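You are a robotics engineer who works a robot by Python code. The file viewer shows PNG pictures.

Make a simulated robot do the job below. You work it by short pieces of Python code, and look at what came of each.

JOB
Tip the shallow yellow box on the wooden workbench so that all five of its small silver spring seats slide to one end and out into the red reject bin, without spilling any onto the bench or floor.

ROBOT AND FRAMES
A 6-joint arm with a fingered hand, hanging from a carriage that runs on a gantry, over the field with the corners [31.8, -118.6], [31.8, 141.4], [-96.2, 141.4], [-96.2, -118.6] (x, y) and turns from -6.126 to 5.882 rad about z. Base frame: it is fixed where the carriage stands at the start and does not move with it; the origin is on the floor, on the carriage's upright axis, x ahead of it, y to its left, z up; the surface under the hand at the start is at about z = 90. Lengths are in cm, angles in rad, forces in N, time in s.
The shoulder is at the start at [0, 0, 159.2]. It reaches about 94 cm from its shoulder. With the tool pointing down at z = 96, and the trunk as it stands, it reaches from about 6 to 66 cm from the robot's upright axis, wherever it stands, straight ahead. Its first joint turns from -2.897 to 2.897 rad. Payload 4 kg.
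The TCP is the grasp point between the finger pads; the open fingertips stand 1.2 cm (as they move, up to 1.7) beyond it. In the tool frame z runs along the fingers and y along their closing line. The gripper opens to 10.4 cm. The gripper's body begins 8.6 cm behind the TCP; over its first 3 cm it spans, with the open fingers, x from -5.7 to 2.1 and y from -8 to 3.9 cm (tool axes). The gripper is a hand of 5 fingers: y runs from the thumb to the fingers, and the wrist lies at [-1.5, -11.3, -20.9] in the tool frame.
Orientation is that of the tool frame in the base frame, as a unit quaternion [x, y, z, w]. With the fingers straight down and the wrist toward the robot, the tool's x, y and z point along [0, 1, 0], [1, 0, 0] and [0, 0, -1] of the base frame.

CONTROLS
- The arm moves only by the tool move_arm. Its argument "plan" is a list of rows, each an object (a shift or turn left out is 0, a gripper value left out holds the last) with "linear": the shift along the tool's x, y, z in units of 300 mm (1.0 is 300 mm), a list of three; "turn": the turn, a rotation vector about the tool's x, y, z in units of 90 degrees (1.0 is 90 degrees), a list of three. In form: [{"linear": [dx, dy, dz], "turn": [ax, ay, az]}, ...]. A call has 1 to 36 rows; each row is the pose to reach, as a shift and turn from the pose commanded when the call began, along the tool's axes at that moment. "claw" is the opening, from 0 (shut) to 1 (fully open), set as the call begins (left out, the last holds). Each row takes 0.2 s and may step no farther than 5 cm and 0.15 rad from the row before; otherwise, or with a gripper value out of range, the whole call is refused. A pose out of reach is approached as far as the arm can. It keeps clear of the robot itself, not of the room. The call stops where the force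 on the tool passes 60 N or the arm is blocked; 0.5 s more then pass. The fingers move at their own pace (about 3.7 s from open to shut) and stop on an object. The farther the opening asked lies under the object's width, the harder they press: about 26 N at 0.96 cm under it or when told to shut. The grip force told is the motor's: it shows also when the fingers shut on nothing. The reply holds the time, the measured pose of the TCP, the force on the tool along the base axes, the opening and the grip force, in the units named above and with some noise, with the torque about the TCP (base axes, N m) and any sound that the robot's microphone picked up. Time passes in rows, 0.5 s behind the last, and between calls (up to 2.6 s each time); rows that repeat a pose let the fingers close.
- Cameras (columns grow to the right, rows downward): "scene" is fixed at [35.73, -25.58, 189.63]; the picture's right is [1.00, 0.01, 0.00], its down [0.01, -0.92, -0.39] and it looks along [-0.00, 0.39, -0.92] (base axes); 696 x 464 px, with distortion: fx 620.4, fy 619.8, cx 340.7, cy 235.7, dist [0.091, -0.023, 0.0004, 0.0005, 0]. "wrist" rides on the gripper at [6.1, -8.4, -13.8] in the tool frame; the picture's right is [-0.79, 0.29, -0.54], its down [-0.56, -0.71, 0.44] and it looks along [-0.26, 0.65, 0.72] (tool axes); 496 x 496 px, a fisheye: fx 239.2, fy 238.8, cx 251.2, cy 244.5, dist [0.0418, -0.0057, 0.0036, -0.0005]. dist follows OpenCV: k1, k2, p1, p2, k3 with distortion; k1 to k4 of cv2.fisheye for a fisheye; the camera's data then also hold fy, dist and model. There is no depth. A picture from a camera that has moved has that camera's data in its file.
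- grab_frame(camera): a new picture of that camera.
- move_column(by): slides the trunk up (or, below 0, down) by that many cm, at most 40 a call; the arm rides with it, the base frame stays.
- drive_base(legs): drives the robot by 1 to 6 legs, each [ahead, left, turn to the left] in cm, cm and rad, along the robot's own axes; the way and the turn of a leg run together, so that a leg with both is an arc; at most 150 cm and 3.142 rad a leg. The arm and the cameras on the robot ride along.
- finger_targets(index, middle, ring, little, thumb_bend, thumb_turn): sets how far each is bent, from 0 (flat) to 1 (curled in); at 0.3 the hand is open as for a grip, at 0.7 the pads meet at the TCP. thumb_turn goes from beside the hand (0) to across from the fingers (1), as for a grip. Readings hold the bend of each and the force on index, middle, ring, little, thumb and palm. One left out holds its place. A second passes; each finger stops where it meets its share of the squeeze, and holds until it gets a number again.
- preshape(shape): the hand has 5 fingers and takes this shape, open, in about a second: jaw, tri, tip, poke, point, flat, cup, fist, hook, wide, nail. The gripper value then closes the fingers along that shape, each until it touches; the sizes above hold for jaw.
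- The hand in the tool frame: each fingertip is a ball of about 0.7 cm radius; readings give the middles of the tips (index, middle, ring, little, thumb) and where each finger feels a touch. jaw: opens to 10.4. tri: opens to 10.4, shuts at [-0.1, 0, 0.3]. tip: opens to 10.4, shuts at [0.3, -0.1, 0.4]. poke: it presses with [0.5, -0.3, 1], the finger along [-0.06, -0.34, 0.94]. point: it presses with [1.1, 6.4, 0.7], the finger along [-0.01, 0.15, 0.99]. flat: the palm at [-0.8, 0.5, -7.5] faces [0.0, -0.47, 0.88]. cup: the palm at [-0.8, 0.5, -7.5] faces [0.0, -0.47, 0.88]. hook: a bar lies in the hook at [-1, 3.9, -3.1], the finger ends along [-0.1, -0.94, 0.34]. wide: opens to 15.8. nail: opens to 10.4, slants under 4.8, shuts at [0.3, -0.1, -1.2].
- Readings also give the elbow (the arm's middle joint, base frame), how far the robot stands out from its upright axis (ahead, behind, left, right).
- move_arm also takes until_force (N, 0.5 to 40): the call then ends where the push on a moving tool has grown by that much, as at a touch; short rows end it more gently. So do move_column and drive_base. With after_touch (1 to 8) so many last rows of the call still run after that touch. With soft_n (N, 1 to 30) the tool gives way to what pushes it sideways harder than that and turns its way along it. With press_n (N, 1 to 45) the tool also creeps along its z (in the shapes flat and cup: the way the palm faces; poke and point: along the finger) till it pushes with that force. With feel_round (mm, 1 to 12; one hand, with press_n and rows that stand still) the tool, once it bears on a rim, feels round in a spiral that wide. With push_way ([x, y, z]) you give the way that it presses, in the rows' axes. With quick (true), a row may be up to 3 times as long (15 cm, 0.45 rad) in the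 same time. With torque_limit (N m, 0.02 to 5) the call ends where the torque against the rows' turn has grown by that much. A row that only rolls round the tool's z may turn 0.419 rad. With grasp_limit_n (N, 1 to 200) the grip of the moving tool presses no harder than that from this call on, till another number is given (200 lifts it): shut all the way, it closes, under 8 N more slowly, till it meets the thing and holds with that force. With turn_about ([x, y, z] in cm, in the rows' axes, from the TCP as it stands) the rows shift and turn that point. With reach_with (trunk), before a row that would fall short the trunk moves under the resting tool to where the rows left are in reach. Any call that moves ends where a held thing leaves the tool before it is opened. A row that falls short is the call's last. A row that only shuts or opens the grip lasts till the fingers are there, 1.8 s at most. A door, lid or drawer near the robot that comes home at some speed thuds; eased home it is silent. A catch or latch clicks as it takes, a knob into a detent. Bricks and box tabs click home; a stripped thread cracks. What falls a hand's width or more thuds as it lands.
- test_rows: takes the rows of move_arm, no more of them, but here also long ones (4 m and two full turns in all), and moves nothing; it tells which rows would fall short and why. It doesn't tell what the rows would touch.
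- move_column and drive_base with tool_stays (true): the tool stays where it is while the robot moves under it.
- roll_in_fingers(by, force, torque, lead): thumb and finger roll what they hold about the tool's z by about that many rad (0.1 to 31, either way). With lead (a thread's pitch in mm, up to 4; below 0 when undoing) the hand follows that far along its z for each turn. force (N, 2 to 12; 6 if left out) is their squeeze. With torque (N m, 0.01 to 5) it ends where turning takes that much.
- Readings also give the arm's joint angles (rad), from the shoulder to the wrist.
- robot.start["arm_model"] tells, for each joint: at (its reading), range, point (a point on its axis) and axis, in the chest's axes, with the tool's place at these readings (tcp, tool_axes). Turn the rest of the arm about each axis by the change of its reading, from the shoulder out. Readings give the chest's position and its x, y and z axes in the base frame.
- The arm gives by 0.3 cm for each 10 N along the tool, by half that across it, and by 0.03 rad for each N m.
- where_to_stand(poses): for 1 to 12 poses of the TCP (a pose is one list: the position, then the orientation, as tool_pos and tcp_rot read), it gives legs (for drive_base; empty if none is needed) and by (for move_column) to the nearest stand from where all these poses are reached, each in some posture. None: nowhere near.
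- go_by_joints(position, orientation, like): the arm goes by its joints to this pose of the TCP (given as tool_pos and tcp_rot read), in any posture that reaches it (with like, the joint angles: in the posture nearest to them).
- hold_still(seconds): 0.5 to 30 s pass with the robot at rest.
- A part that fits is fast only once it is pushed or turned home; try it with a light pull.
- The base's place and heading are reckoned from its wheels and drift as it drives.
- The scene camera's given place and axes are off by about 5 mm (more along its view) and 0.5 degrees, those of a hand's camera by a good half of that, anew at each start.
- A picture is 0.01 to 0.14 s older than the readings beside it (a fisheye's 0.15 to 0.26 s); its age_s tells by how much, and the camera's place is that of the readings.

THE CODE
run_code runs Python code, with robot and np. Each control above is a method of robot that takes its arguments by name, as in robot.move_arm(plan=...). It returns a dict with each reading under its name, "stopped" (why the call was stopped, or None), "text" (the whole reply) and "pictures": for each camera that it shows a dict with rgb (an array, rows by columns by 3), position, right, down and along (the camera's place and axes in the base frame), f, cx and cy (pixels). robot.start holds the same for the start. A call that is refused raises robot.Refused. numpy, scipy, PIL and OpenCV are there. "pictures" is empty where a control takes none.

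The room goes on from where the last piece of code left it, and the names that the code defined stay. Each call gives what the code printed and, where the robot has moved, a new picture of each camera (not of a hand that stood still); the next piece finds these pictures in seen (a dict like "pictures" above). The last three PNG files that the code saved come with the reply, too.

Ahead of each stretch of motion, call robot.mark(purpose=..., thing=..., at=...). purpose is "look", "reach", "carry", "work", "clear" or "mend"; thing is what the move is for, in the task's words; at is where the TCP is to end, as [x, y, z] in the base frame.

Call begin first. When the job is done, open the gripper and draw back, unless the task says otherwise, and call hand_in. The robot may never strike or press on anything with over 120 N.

Request:
begin()

```text
The code runs in /workdir/runs/start0.
t: 0.0
tool_pos: [43.7, 20.02, 128.04]
tcp_rot: [0.707, 0.707, 0.0, 0.0]
contact_force: [0.4, 0.3, -0.2]
wrist_torque: [0.02, 0.01, 0.01]
width: 10.4
gripper_force: 0.0
shape: jaw
bend: [0.3, 0.3, 0.3, 0.3, 0.3, 0.98]
finger forces: [0.1, 0.1, 0.1, 0.1, 0.0, 0.0]
fingertips: [[1.08, 5.88, 0.41], [-0.98, 5.86, 0.42], [-3.02, 5.89, -0.03], [-5.47, 5.46, -1.81], [0.05, -5.97, 0.17]]
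joint angles: [-0.403, 0.353, 0.0, 2.197, -0.586, -2.011, 0.871]
elbow: [15.2, 6.41, 125.23]
trunk travel left (down, up): [-54.2, 5.6]
robot x, y, heading: [-0.19, 0.0, -0.005]
stands out: [51.2, 9.4, 27.8, 9.4]
chest position: [0.09, 0.03, 159.23]
chest axes: [[1.0, 0.0, 0.0], [0.0, 1.0, 0.0], [0.0, 0.0, 1.0]]
at 0 s; pictures: scene, wrist
```

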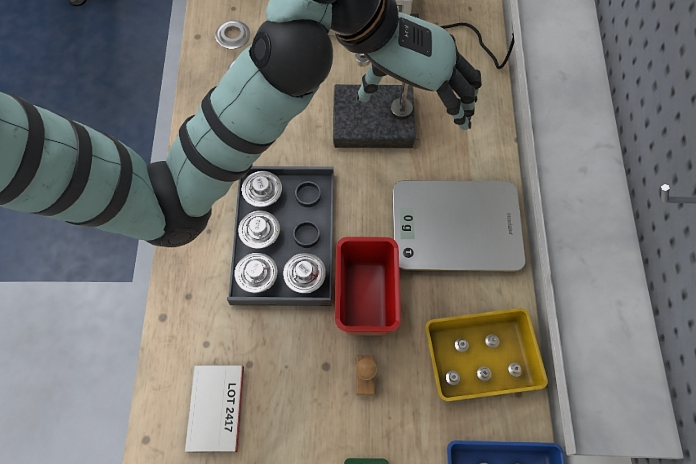

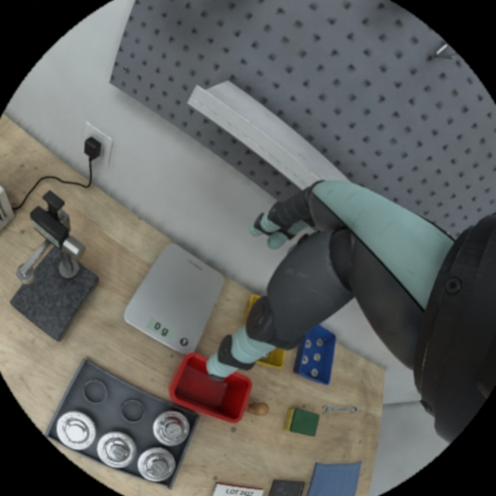

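```python
import cv2, json
from PIL import Image
s=robot.start
print(s.keys())
for k,v in s.items():
    if k not in('pictures','text'): print(k,v)
for c,p in s['pictures'].items():
    print(c,{k:v for k,v in p.items() if k!='rgb'})
im=s['pictures']['scene']['rgb']
Image.fromarray(im[200:464,300:620]).resize((1280,1056),Image.BICUBIC).save('a.png')
im=s['pictures']['wrist']['rgb']
Image.fromarray(im).resize((1240,1240),Image.BICUBIC).save('b.png')
```

```text
dict_keys(['stopped', 'text', 't', 'tool_pos', 'tcp_rot', 'contact_force', 'wrist_torque', 'width', 'gripper_force', 'shape', 'bend', 'finger forces', 'fingertips', 'joint angles', 'elbow', 'trunk travel left (down, up)', 'robot x, y, heading', 'stands out', 'chest position', 'chest axes', 'pictures', 'arm_model'])
stopped None
t 0.0
tool_pos [43.7, 20.02, 128.04]
tcp_rot [0.707, 0.707, 0.0, 0.0]
contact_force [0.4, 0.3, -0.2]
wrist_torque [0.02, 0.01, 0.01]
width 10.4
gripper_force 0.0
shape jaw
bend [0.3, 0.3, 0.3, 0.3, 0.3, 0.98]
finger forces [0.1, 0.1, 0.1, 0.1, 0.0, 0.0]
fingertips [[1.08, 5.88, 0.41], [-0.98, 5.86, 0.42], [-3.02, 5.89, -0.03], [-5.47, 5.46, -1.81], [0.05, -5.97, 0.17]]
joint angles [-0.403, 0.353, 0.0, 2.197, -0.586, -2.011, 0.871]
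elbow [15.2, 6.41, 125.23]
trunk travel left (down, up) [-54.2, 5.6]
robot x, y, heading [-0.19, 0.0, -0.005]
stands out [51.2, 9.4, 27.8, 9.4]
chest position [0.09, 0.03, 159.23]
chest axes [[1.0, 0.0, 0.0], [0.0, 1.0, 0.0], [0.0, 0.0, 1.0]]
arm_model {'at': [-0.40282, 0.35221, 0.0, 2.19807, -0.5873, -2.0101, 0.87005], 'range': [[-2.86234, 2.86234], [-1.15192, 2.16421], [0.0, 0.0], [0.03491, 2.56563], [-1.46608, 1.46608], [-2.00713, 2.00713], [-3.00197, 3.00197]], 'point': [[0.0, 0.0, 10.28], [0.0, 0.0, 0.0], [3.58, 1.53, -10.58], [15.17, 6.46, -33.99], [30.65, 13.06, -15.66], [32.29, 18.47, -10.26], [36.5, 18.47, -15.85]], 'axis': [[0.0, 0.0, -1.0], [0.3921, -0.9199, 0.0], [0.0, 0.0, 0.0], [0.3921, -0.9199, 0.0], [0.7637, 0.3255, -0.5575], [0.6106, -0.6447, 0.46], [0.602, 0.0005, -0.7985]], 'slides': [False, False, False, False, False, False, False], 'tcp': [43.64, 19.98, -31.18], 'tool_axes': [[-0.0004, 1.0, 0.0003], [1.0, 0.0004, 0.0003], [0.0003, 0.0003, -1.0]]}
scene {'position': array([ 35.73, -25.58, 189.63]), 'right': array([1.    , 0.0083, 0.    ]), 'down': array([ 0.0077, -0.9201, -0.3917]), 'along': array([-0.0033,  0.3917, -0.9201]), 'f': 620.4, 'cx': 340.7, 'cy': 235.7, 'fy': 619.8, 'dist': array([ 0.091 , -0.023 ,  0.0004,  0.0005,  0.    ]), 'model': 'radial', 'age_s': 0.119}
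wrist {'position': array([ 35.25,  26.13, 141.69]), 'right': array([ 0.2907, -0.7874,  0.5436]), 'down': array([-0.7039, -0.5609, -0.4359]), 'along': array([ 0.6481, -0.2559, -0.7173]), 'f': 239.2, 'cx': 251.2, 'cy': 244.5, 'fy': 238.8, 'dist': array([ 0.0418, -0.0057,  0.0036, -0.0005]), 'model': 'fisheye', 'age_s': 0.164}
at 0 s; pictures: a.png, b.png
```

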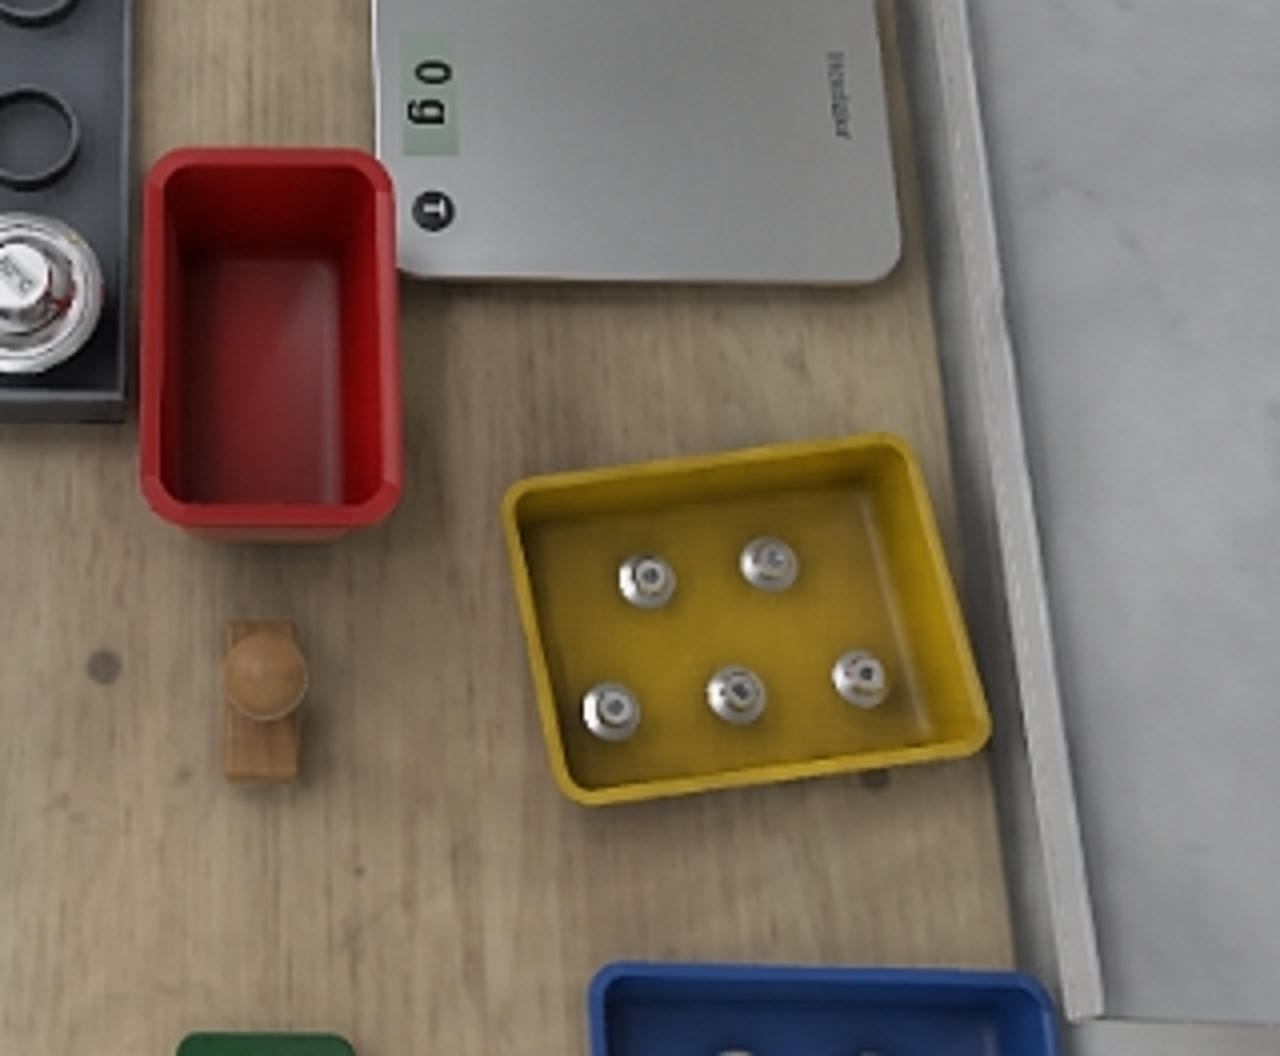

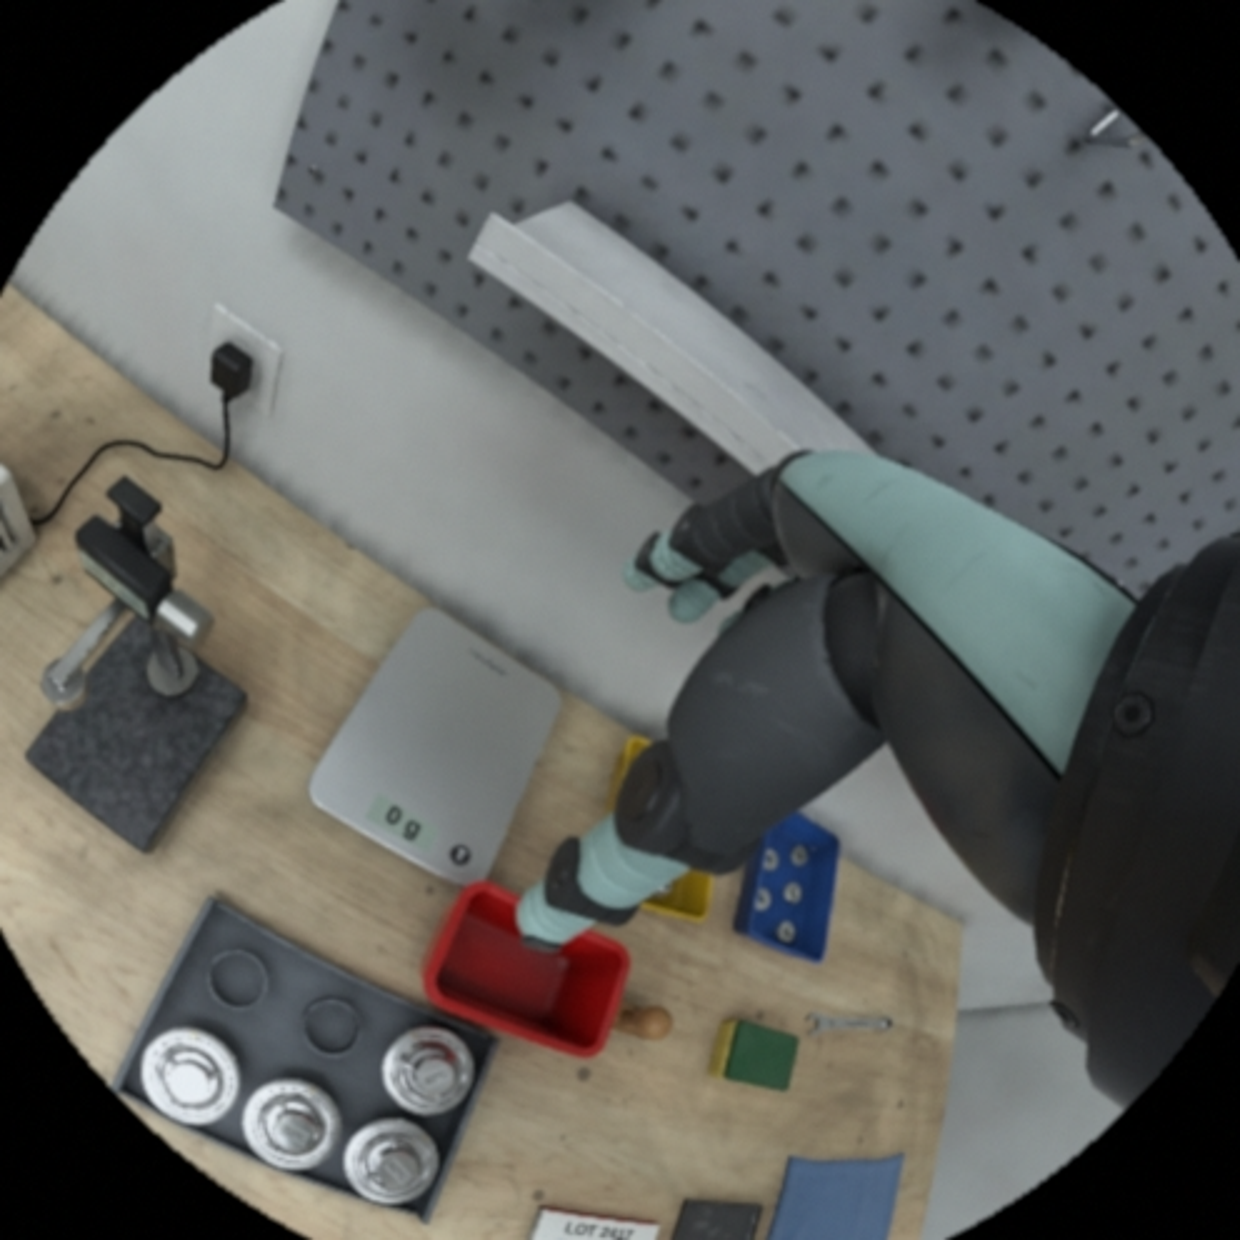

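```python
from scipy.spatial.transform import Rotation as Rot, Slerp
np.set_printoptions(precision=2,suppress=True,linewidth=150)
def camR(p): return np.array([p['right'],p['down'],p['along']]).T
def K(p): return np.array([[p['f'],0,p['cx']],[0,p['fy'],p['cy']],[0,0,1.]])
def ray(p,uv):
    a=np.array(uv,float).reshape(1,1,2)
    if p['model']=='fisheye':
        x=(uv[0]-p['cx'])/p['f'];y=(uv[1]-p['cy'])/p['fy'];td=np.hypot(x,y);t=td;k=p['dist']
        for i in range(30): t=td/(1+k[0]*t**2+k[1]*t**4+k[2]*t**6+k[3]*t**8)
        d=np.array([np.sin(t)*x/td,np.sin(t)*y/td,np.cos(t)])
    else:
        n=cv2.undistortPoints(a,K(p),np.array(p['dist']))[0,0]; d=np.array([n[0],n[1],1.])
    d=camR(p)@d; return d/np.linalg.norm(d)
def onz(p,uv,z):
    d=ray(p,uv);o=np.array(p['position']);return o+d*(z-o[2])/d[2]
def proj(p,P):
    P=np.atleast_2d(P).astype(float);c=(P-p['position'])@camR(p)
    if p['model']=='fisheye':
        r=np.hypot(c[:,0],c[:,1]);t=np.arctan2(r,c[:,2]);k=p['dist'];td=t*(1+k[0]*t**2+k[1]*t**4+k[2]*t**6+k[3]*t**8)
        return np.c_[p['cx']+p['f']*td*c[:,0]/r,p['cy']+p['fy']*td*c[:,1]/r]
    return cv2.projectPoints(c,np.zeros(3),np.zeros(3),K(p),np.array(p['dist']))[0][:,0]
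def tri(*obs):
    A=np.zeros((3,3));b=np.zeros(3)
    for p,uv in obs:
        d=ray(p,uv);M=np.eye(3)-np.outer(d,d);A+=M;b+=M@np.array(p['position'])
    X=np.linalg.solve(A,b)
    return X,[round(float(np.linalg.norm(proj(p,X)[0]-uv)),1) for p,uv in obs]
def crop(p,x0,y0,x1,y1,k,name,pts=None,grid=10,lines=None):
    rgb=p['rgb'] if isinstance(p,dict) else p
    im=cv2.resize(np.ascontiguousarray(rgb[y0:y1,x0:x1]),None,fx=k,fy=k,interpolation=cv2.INTER_CUBIC)
    f=lambda u,v:(int(round((u-x0+.5)*k-.5)),int(round((v-y0+.5)*k-.5)))
    if grid:
        for u in range((x0//grid+1)*grid,x1,grid):
            cv2.line(im,f(u,y0),(f(u,y0)[0],12),(0,255,255),1);cv2.putText(im,str(u),(f(u,y0)[0]-12,24),0,.38,(0,255,255),1)
        for v in range((y0//grid+1)*grid,y1,grid):
            cv2.line(im,f(x0,v),(12,f(x0,v)[1]),(0,255,255),1);cv2.putText(im,str(v),(14,f(x0,v)[1]+4),0,.38,(0,255,255),1)
    if pts is not None:
        for u,v in pts: cv2.circle(im,f(u,v),2,(0,255,0),-1)
    if lines is not None:
        for L in lines:
            for a,b in zip(L[:-1],L[1:]): cv2.line(im,f(*a),f(*b),(0,255,255),1,cv2.LINE_AA)
    Image.fromarray(im).save(name)
S0=s['pictures']['scene'];W0=s['pictures']['wrist']
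# average several frames to cut the grain
def avg(cam,n=6):
    ps=[robot.grab_frame(camera=cam)['pictures'][cam] for i in range(n)]
    p=dict(ps[-1]);p['rgb']=np.mean([q['rgb'].astype(float) for q in ps],0).astype(np.uint8);return p
S0=avg('scene');W0=avg('wrist')
crop(S0,410,295,570,415,8,'a.png')
crop(W0,150,280,350,440,6,'b.png')
crop(S0,310,220,430,410,6,'c.png')
```

```text
at 0 s; pictures: a.png, b.png, c.png
```

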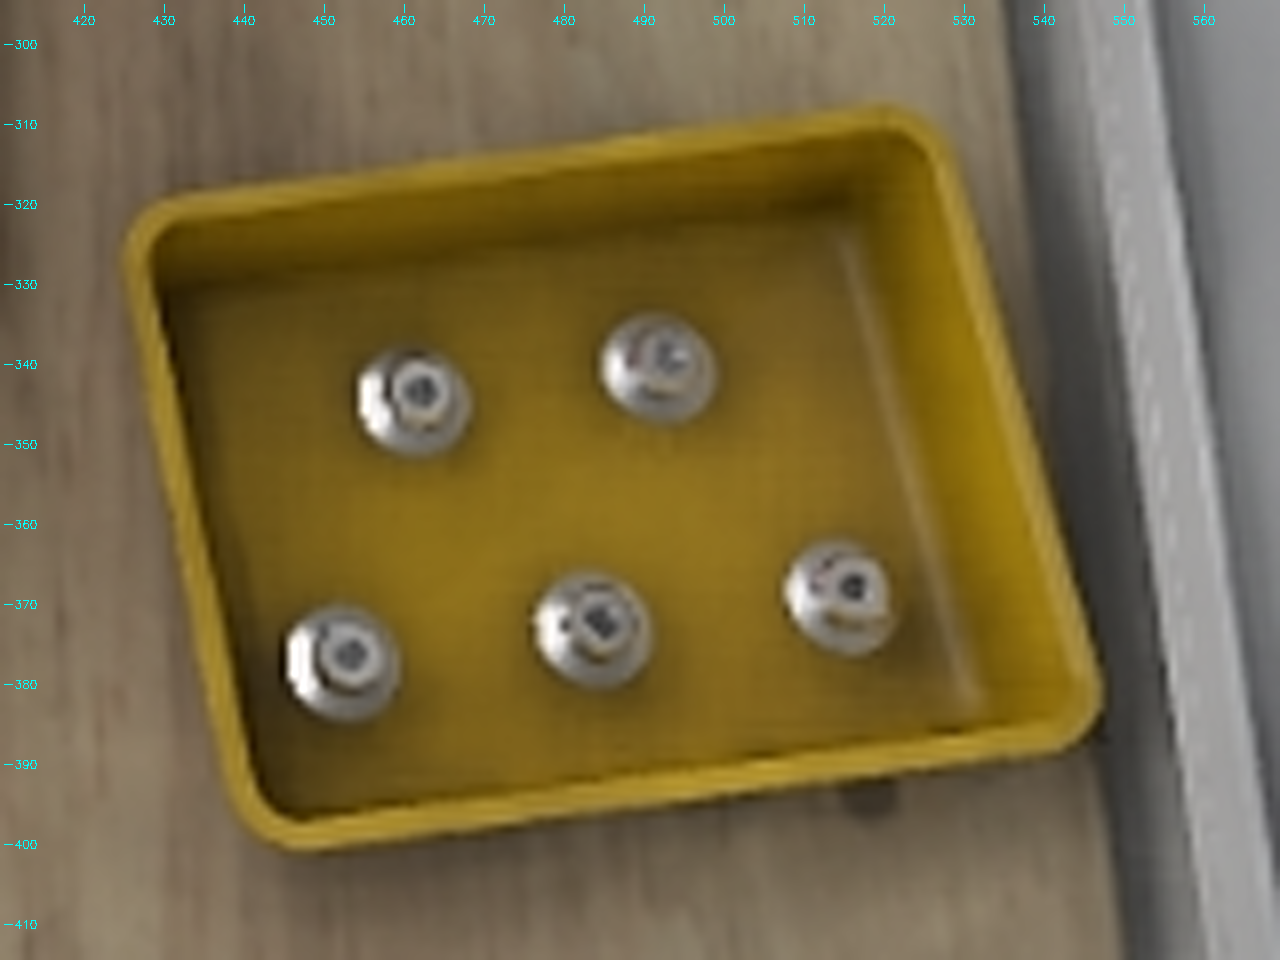

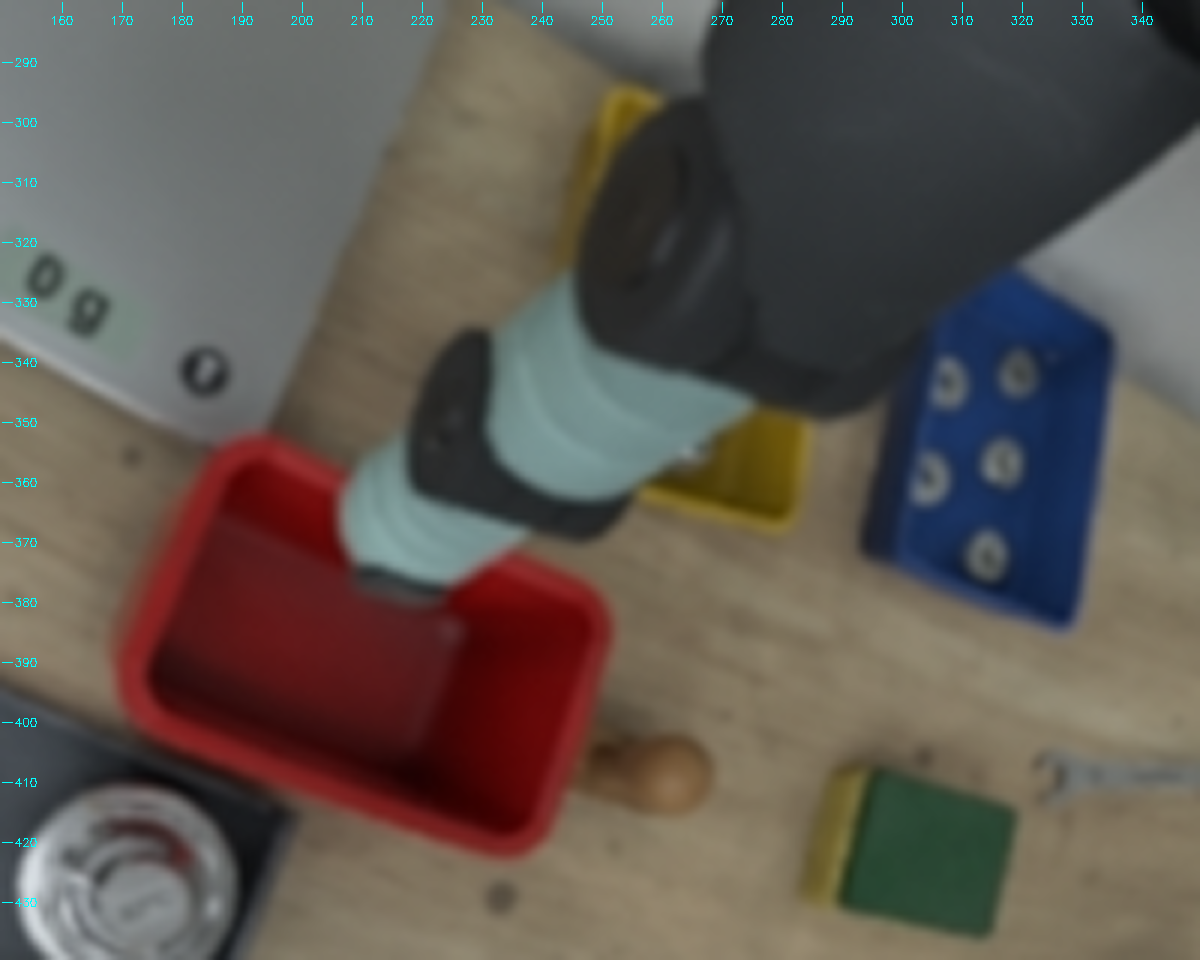

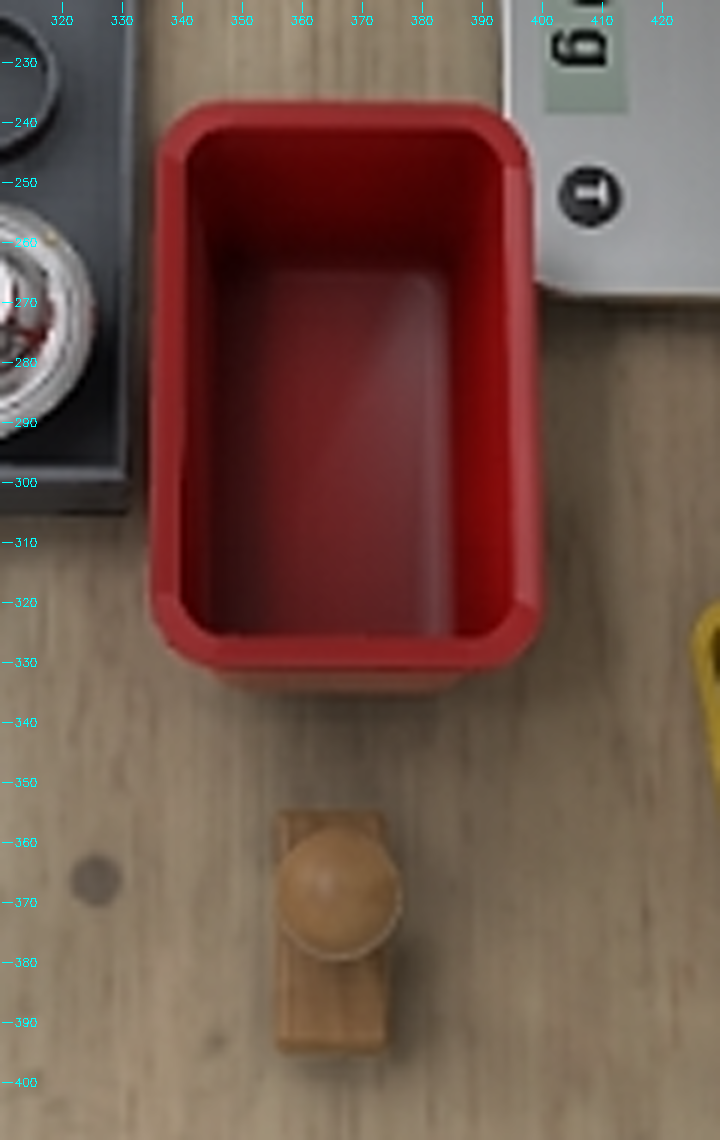

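```python
pairs={'knot':((325.3,366.2),(233,429.2)),'T':((408,252.3),(183.7,341.5)),
'binNE':((396,239),(190,352.5)),'binNW':((338.2,239),(170,396)),'binSE':((397.3,328.5),(251,380)),'binSW':((337.5,328.3),(238.5,421.5)),
'yNE':((525.5,309),(251.5,294.5)),'ySW':((441.5,399.3),(281,367.7)),'stamp':((366,368.5),(261.5,408.5)),
'ring1':((307.5,193.5),(95.5,391.5)),'ring2':((306.3,234.5),(132.5,410.3))}
for k,(a,b) in pairs.items():
    print(k,*tri((S0,a),(W0,b)),onz(S0,a,90),onz(W0,b,90))
for z in (93,94,95):
    print(z,[onz(S0,uv,z) for uv in [(423.7,320),(526.3,306.3),(549.5,387),(440,402)]])
print('bench back edge',onz(S0,(535,300),90),onz(S0,(549,405),90),onz(W0,(232,281),90),onz(W0,(349,350),90))
crop(W0,170,60,370,220,6,'b.png')
crop(S0,480,0,696,464,2,'a.png',grid=20)
crop(S0,520,380,696,464,6,'c.png')
```

```text
knot [33.17 -5.66 89.08] [0.6, 0.4] [33.1  -5.84 90.  ] [33.3 -5.1 90. ]
T [47.08 13.63 90.56] [0.8, 0.7] [47.   13.82 90.  ] [47.36 13.52 90.  ]
binNE [44.34 13.28 97.18] [0.0, 0.0] [45.   16.29 90.  ] [45.81 11.2  90.  ]
binNW [35.17 13.33 96.87] [1.0, 0.9] [34.94 16.21 90.  ] [35.36 11.37 90.  ]
binSE [44.36 -1.35 96.83] [1.4, 1.0] [44.77  0.39 90.  ] [46.   -5.53 90.  ]
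binSW [35.22 -1.49 97.01] [1.2, 0.9] [34.99  0.33 90.  ] [35.43 -5.82 90.  ]
yNE [65.33  3.28 92.59] [1.3, 0.8] [65.92  3.96 90.  ] [67.14  2.12 90.  ]
ySW [ 51.04 -11.13  92.9 ] [1.3, 0.8] [ 51.29 -10.74  90.  ] [ 52.2  -13.34  90.  ]
stamp [39.54 -7.15 95.23] [1.0, 0.7] [39.59 -6.14 90.  ] [ 40.2 -10.9  90. ]
ring1 [29.36 24.97 90.11] [0.0, 0.1] [29.34 25.03 90.  ] [29.36 24.97 90.  ]
ring2 [29.37 17.06 89.88] [0.1, 0.1] [29.36 17.01 90.  ] [29.4  17.08 90.  ]
93 [array([48.74,  1.04, 93.  ]), array([65.18,  3.52, 93.  ]), array([67.17, -9.07, 93.  ]), array([ 50.57, -11.58,  93.  ])]
94 [array([48.61,  0.77, 94.  ]), array([64.88,  3.22, 94.  ]), array([66.84, -9.24, 94.  ]), array([ 50.42, -11.73,  94.  ])]
95 [array([48.47,  0.49, 95.  ]), array([64.57,  2.91, 95.  ]), array([66.52, -9.42, 95.  ]), array([ 50.27, -11.87,  95.  ])]
bench back edge [67.64  5.52 90.  ] [ 67.7  -11.28  90.  ] [67.44  8.75 90.  ] [ 67.95 -41.46  90.  ]
at 0 s; pictures: b.png, a.png, c.png
```

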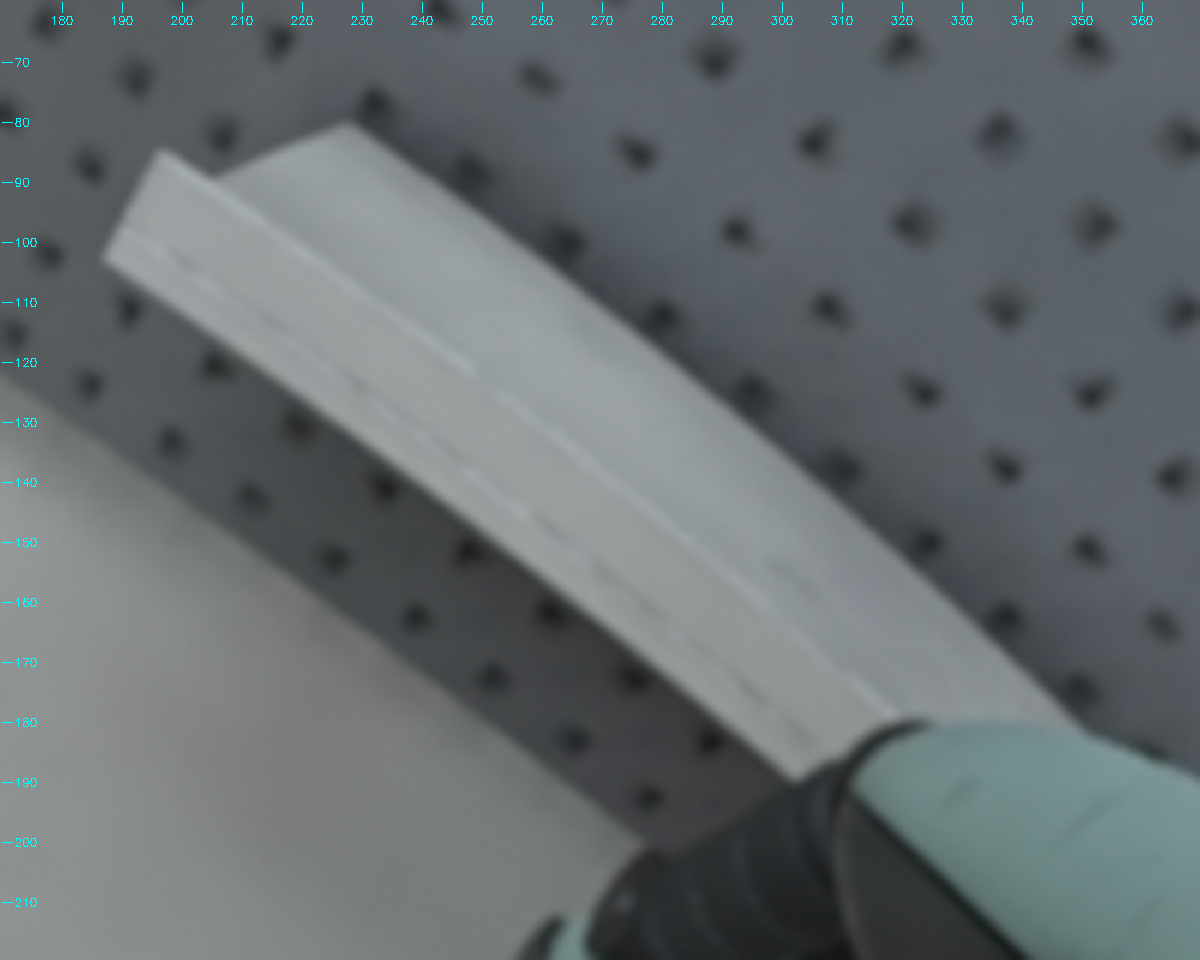

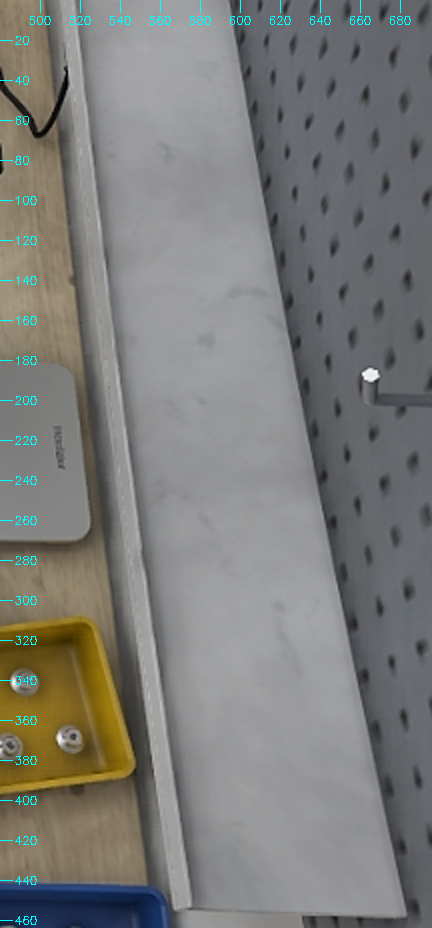

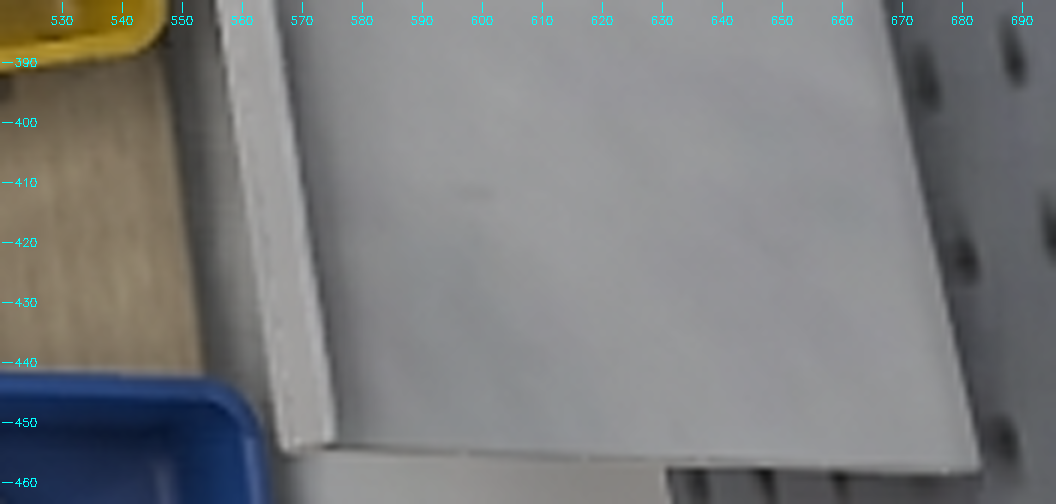

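```python
def xz(a,b):
    d1=ray(S0,a);d2=ray(W0,b);o1=S0['position'];o2=W0['position']
    t=np.linalg.solve(np.c_[d1[[0,2]],-d2[[0,2]]],(o2-o1)[[0,2]]);return o1+t[0]*d1,o2+t[1]*d2
print('lip bottom',xz((566.5,454.5),(186.7,102.7)))
print('lip top',xz((575,453),(196.3,84.5)))
print('back',xz((683,458),(227.7,80)))
print('hook',tri((S0,(665,187)),(W0,(442,49))))
M=s['arm_model'];AT=np.array(M['at']);PT=np.array(M['point']);AX=np.array(M['axis']);RG=np.array(M['range'])
T0=np.array(M['tcp']);TA=np.array(M['tool_axes']).T
def fk(q,full=False):
    R=np.eye(3);t=np.zeros(3);pts=[]
    for i in range(7):
        pts.append(R@PT[i]+t)
        if i==2: continue
        Ri=Rot.from_rotvec(AX[i]/np.linalg.norm(AX[i])*(q[i]-AT[i])).as_matrix()
        t=t+R@(PT[i]-Ri@PT[i]);R=R@Ri
    if full: return R@T0+t,R@TA,np.array(pts)
    return R@T0+t,R@TA
for i in range(7): print(i,'point in tool',TA.T@(PT[i]-T0),'axis',TA.T@AX[i])
print(fk([0,0,0,0,0,0,0],True))
print(robot.test_rows.__doc__, [a for a in dir(robot) if not a.startswith('_')])
```

```text
lip bottom (array([ 55.81, -21.24, 130.02]), array([ 55.81,  33.44, 130.02]))
lip top (array([ 55.82, -21.26, 132.17]), array([ 55.82,  33.43, 132.17]))
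back (array([ 65.45, -21.28, 130.74]), array([ 65.45,  33.45, 130.74]))
hook (array([ 64.5 ,   9.1 , 145.73]), [124.6, 88.9])
0 point in tool [-19.95 -43.64 -41.48] axis [-0. -0.  1.]
1 point in tool [-19.95 -43.64 -31.2 ] axis [-0.92  0.39 -0.  ]
2 point in tool [-18.43 -40.06 -20.62] axis [0. 0. 0.]
3 point in tool [-13.51 -28.48   2.8 ] axis [-0.92  0.39 -0.  ]
4 point in tool [ -6.91 -12.99 -15.53] axis [0.33 0.76 0.56]
5 point in tool [ -1.5  -11.34 -20.92] axis [-0.64  0.61 -0.46]
6 point in tool [ -1.5   -7.14 -15.33] axis [0.  0.6 0.8]
(array([ -3.54,   1.5 , -93.55]), array([[-0. ,  0.8, -0.6],
       [ 1. ,  0. , -0. ],
       [-0. , -0.6, -0.8]]), array([[  0.  ,   0.  ,  10.28],
       [  0.  ,   0.  ,   0.  ],
       [  0.  ,   0.  , -11.27],
       [  3.75,  -0.01, -37.59],
       [ -0.  ,  -0.  , -62.19],
       [ -0.01,  -0.  , -70.01],
       [ -0.01,  -0.  , -77.01]]))
None ['Refused', 'start']
at 0 s; pictures: none, as the robot has not moved
```

```python
def seg(a,b,r0,r1,n):
    a=np.array(a,float);b=np.array(b,float)
    return [np.r_[a+(b-a)*t,r0+(r1-r0)*t] for t in np.linspace(0,1,n)]
def hand_spheres(tips):
    tips=np.array(tips,float);H=[]
    kn=[(1.1,3.1,-7.3),(-1,3.3,-7.3),(-3,3.1,-7.4),(-4.8,2.5,-7.8)]
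    for k,t in zip(kn,tips[:4]):
        mid=np.array(k)*.45+t*.55+np.array([0,1.4,-.3])
        H+=seg(k,mid,1.2,1.0,4)+seg(mid,t,1.0,.7,4)[1:]
        H+=seg(k,(k[0]*.7-.45,-3.5,-11),1.5,2.0,4)
    H+=seg((.3,-3,-8.5),tips[4],2.0,.7,8)
    H+=seg((-1.5,-5.3,-12.9),(-1.5,-11.34,-20.92),3.6,4.0,5)
    H+=[np.array([6.1,-8.4,-13.8,2.2])]
    return np.array(H)
def arm_spheres(q,ch,H):
    P,R,pts=fk(q,True)
    A=seg(pts[1],pts[3],5.5,5,8)+seg(pts[3],pts[4],5,4,7)+seg(pts[4],pts[5],4,4,3)
    A=np.array(A);Hh=np.c_[H[:,:3]@R.T+P,H[:,3]]
    X=np.r_[A,Hh];X[:,:3]+=ch;return X
def overlay(p,X,name,k=2):
    im=cv2.resize(p['rgb'],None,fx=k,fy=k,interpolation=cv2.INTER_CUBIC)
    uv=proj(p,X[:,:3]);d=(X[:,:3]-p['position'])@p['along'] if p['model']!='fisheye' else np.linalg.norm(X[:,:3]-p['position'],axis=1)
    for (u,v),r,dd in zip(uv,X[:,3],d):
        if dd>r and abs(u)<2000 and abs(v)<2000: cv2.circle(im,(int((u+.5)*k),int((v+.5)*k)),int(r/dd*p['f']*k),(255,255,0),1,cv2.LINE_AA)
    Image.fromarray(im).save(name)
overlay(S0,arm_spheres(AT,np.array(s['chest position']),hand_spheres(s['fingertips'])),'a.png')
def rrect(c,L,W,yaw,r,z,n=6):
    out=[]
    for i,(sx,sy) in enumerate([(1,1),(-1,1),(-1,-1),(1,-1)]):
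        for a in np.linspace(0,np.pi/2,n)+i*np.pi/2:
            out.append([sx*(L/2-r)+r*np.cos(a),sy*(W/2-r)+r*np.sin(a),0])
    out.append(out[0]);return np.array(out)@Rot.from_euler('z',yaw).as_matrix().T+[c[0],c[1],z]
print('bin outer',[onz(S0,uv,97) for uv in [(335.2,283),(399.3,283),(367,236.6),(367,331)]])
print('bin inner',[onz(S0,uv,97) for uv in [(340.3,283),(394.3,283),(367,241),(367,325.5)]])
print('seats',[onz(S0,uv,90.3) for uv in [(461.2,344.7),(491.7,340.5),(452.3,377.3),(483.7,373),(514.5,369)]])
print('floor',[onz(S0,uv,90) for uv in [(431,331),(516,320.5),(533,384)]])
def onx(p,uv,x):
    d=ray(p,uv);o=np.array(p['position']);return o+d*(x-o[0])/d[0]
print('pegboard bottom',onx(W0,(110,83),65.5),onx(W0,(277,200),65.5),'hook',onx(S0,(665,187),60),onx(W0,(442,49),60))
for k,(a,b) in {'part':((304,272),(174,429.5)),'part2':((255,269.5),(159,467.5)),'part3':((261,184),(75,431)),'lot':((243,365.5),(217,483)),'blue':((448,442),(296,372)),'socket':((513,40),(92,150))}.items(): print(k,*tri((S0,a),(W0,b)))
crop(S0,170,340,290,464,8,'b.png')
crop(W0,190,440,330,496,8,'c.png')
```

```text
bin outer [array([34.6 ,  5.76, 97.  ]), array([44.66,  5.86, 97.  ]), array([39.66, 13.73, 97.  ]), array([39.52, -1.87, 97.  ])]
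bin inner [array([35.4 ,  5.77, 97.  ]), array([43.88,  5.85, 97.  ]), array([39.66, 12.96, 97.  ]), array([39.53, -1.01, 97.  ])]
seats [array([54.92, -2.21, 90.3 ]), array([59.85, -1.46, 90.3 ]), array([53.15, -7.4 , 90.3 ]), array([58.11, -6.65, 90.3 ]), array([62.98, -5.94, 90.3 ])]
floor [array([50.25,  0.04, 90.  ]), array([64.16,  1.99, 90.  ]), array([65.67, -8.16, 90.  ])]
pegboard bottom [ 65.5   50.94 120.06] [ 65.5   17.35 120.27] hook [ 60.    -3.24 147.02] [ 60.    19.47 149.26]
part [29.41  8.93 93.15] [0.1, 0.1]
part2 [21.34  9.06 93.91] [0.5, 0.4]
part3 [21.32 25.2  93.21] [0.3, 0.3]
lot [19.97 -5.82 90.15] [0.3, 0.2]
blue [ 51.84 -17.08  92.02] [1.9, 1.1]
socket [ 66.39  52.4  100.71] [10.7, 7.8]
at 0 s; pictures: a.png, b.png, c.png
```

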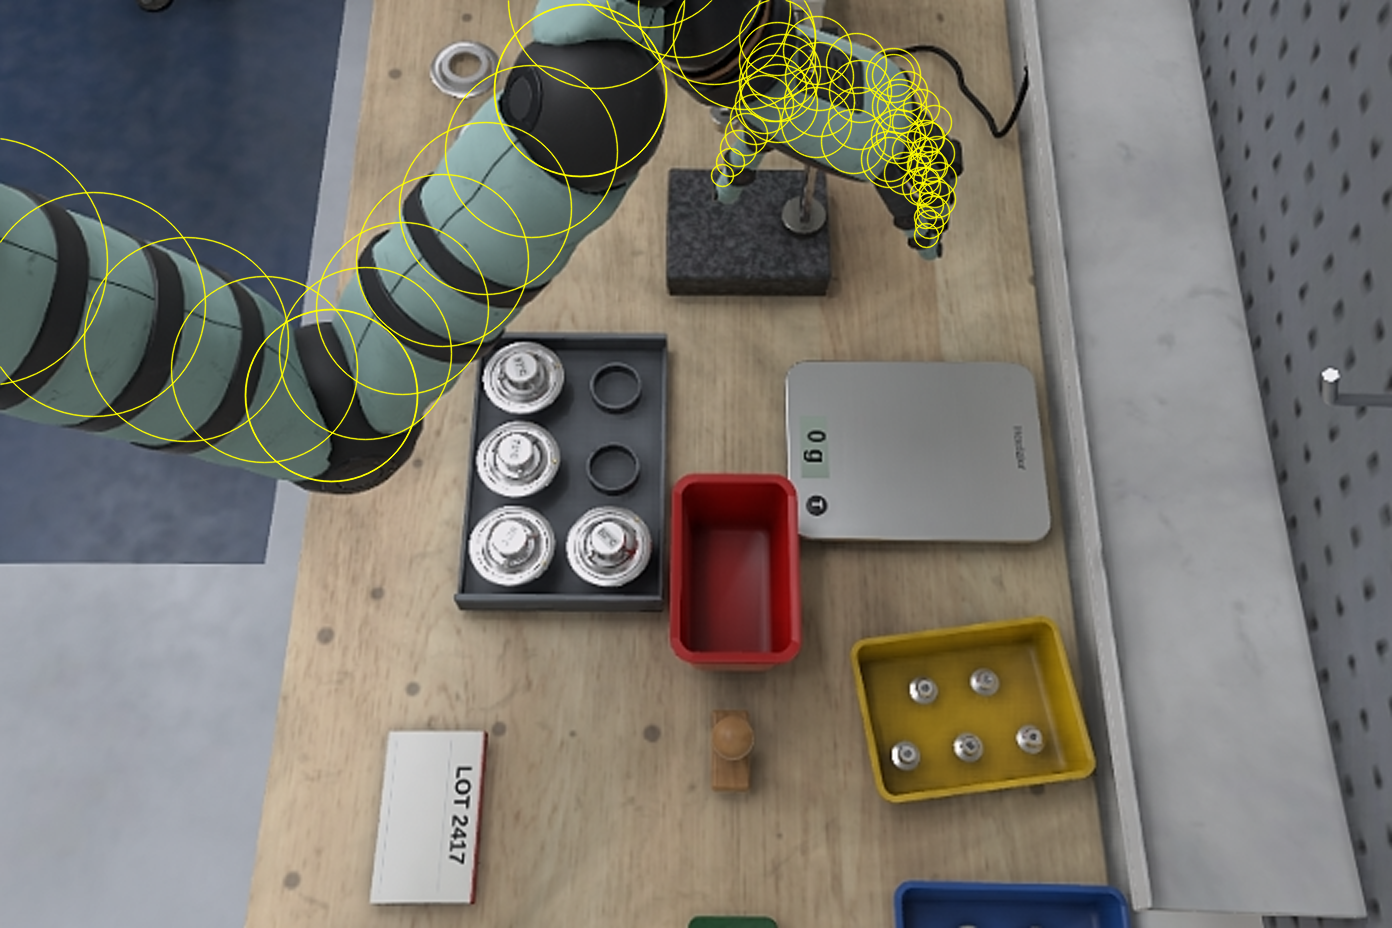

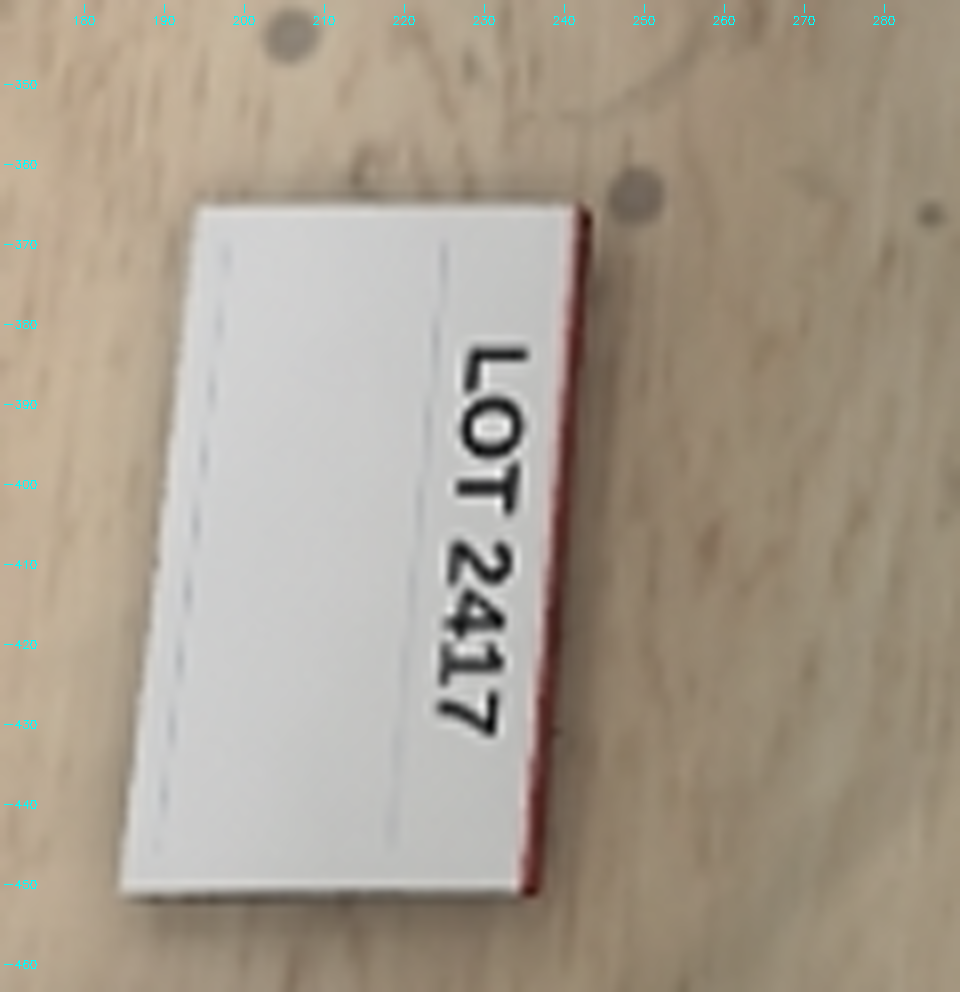

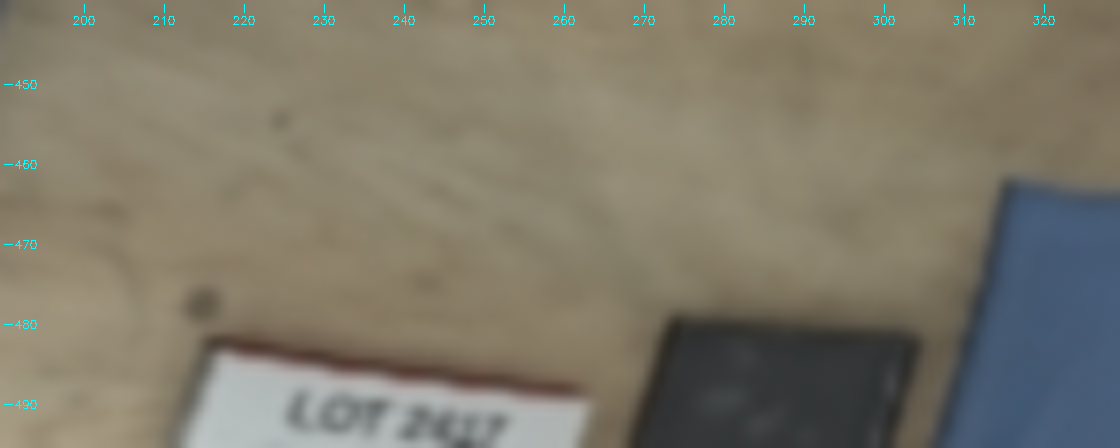

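```python
def pose(r): return np.array(r['tool_pos'],float),Rot.from_quat(r['tcp_rot']).as_matrix()
P0,R0=pose(s)
tips0=np.array(s['fingertips'])@R0.T+P0
print(proj(S0,tips0));print(proj(W0,tips0))
crop(S0,340,20,500,140,8,'a.png',pts=proj(S0,tips0))
crop(W0,190,170,370,400,5,'b.png',pts=proj(W0,tips0))
```

```text
[[459.06  81.63]
 [459.91  96.04]
 [461.92 108.3 ]
 [462.34 117.39]
 [360.57  87.32]]
[[256.79 231.37]
 [274.78 244.92]
 [294.94 255.15]
 [327.27 265.56]
 [217.58 372.07]]
at 0 s; pictures: a.png, b.png
```

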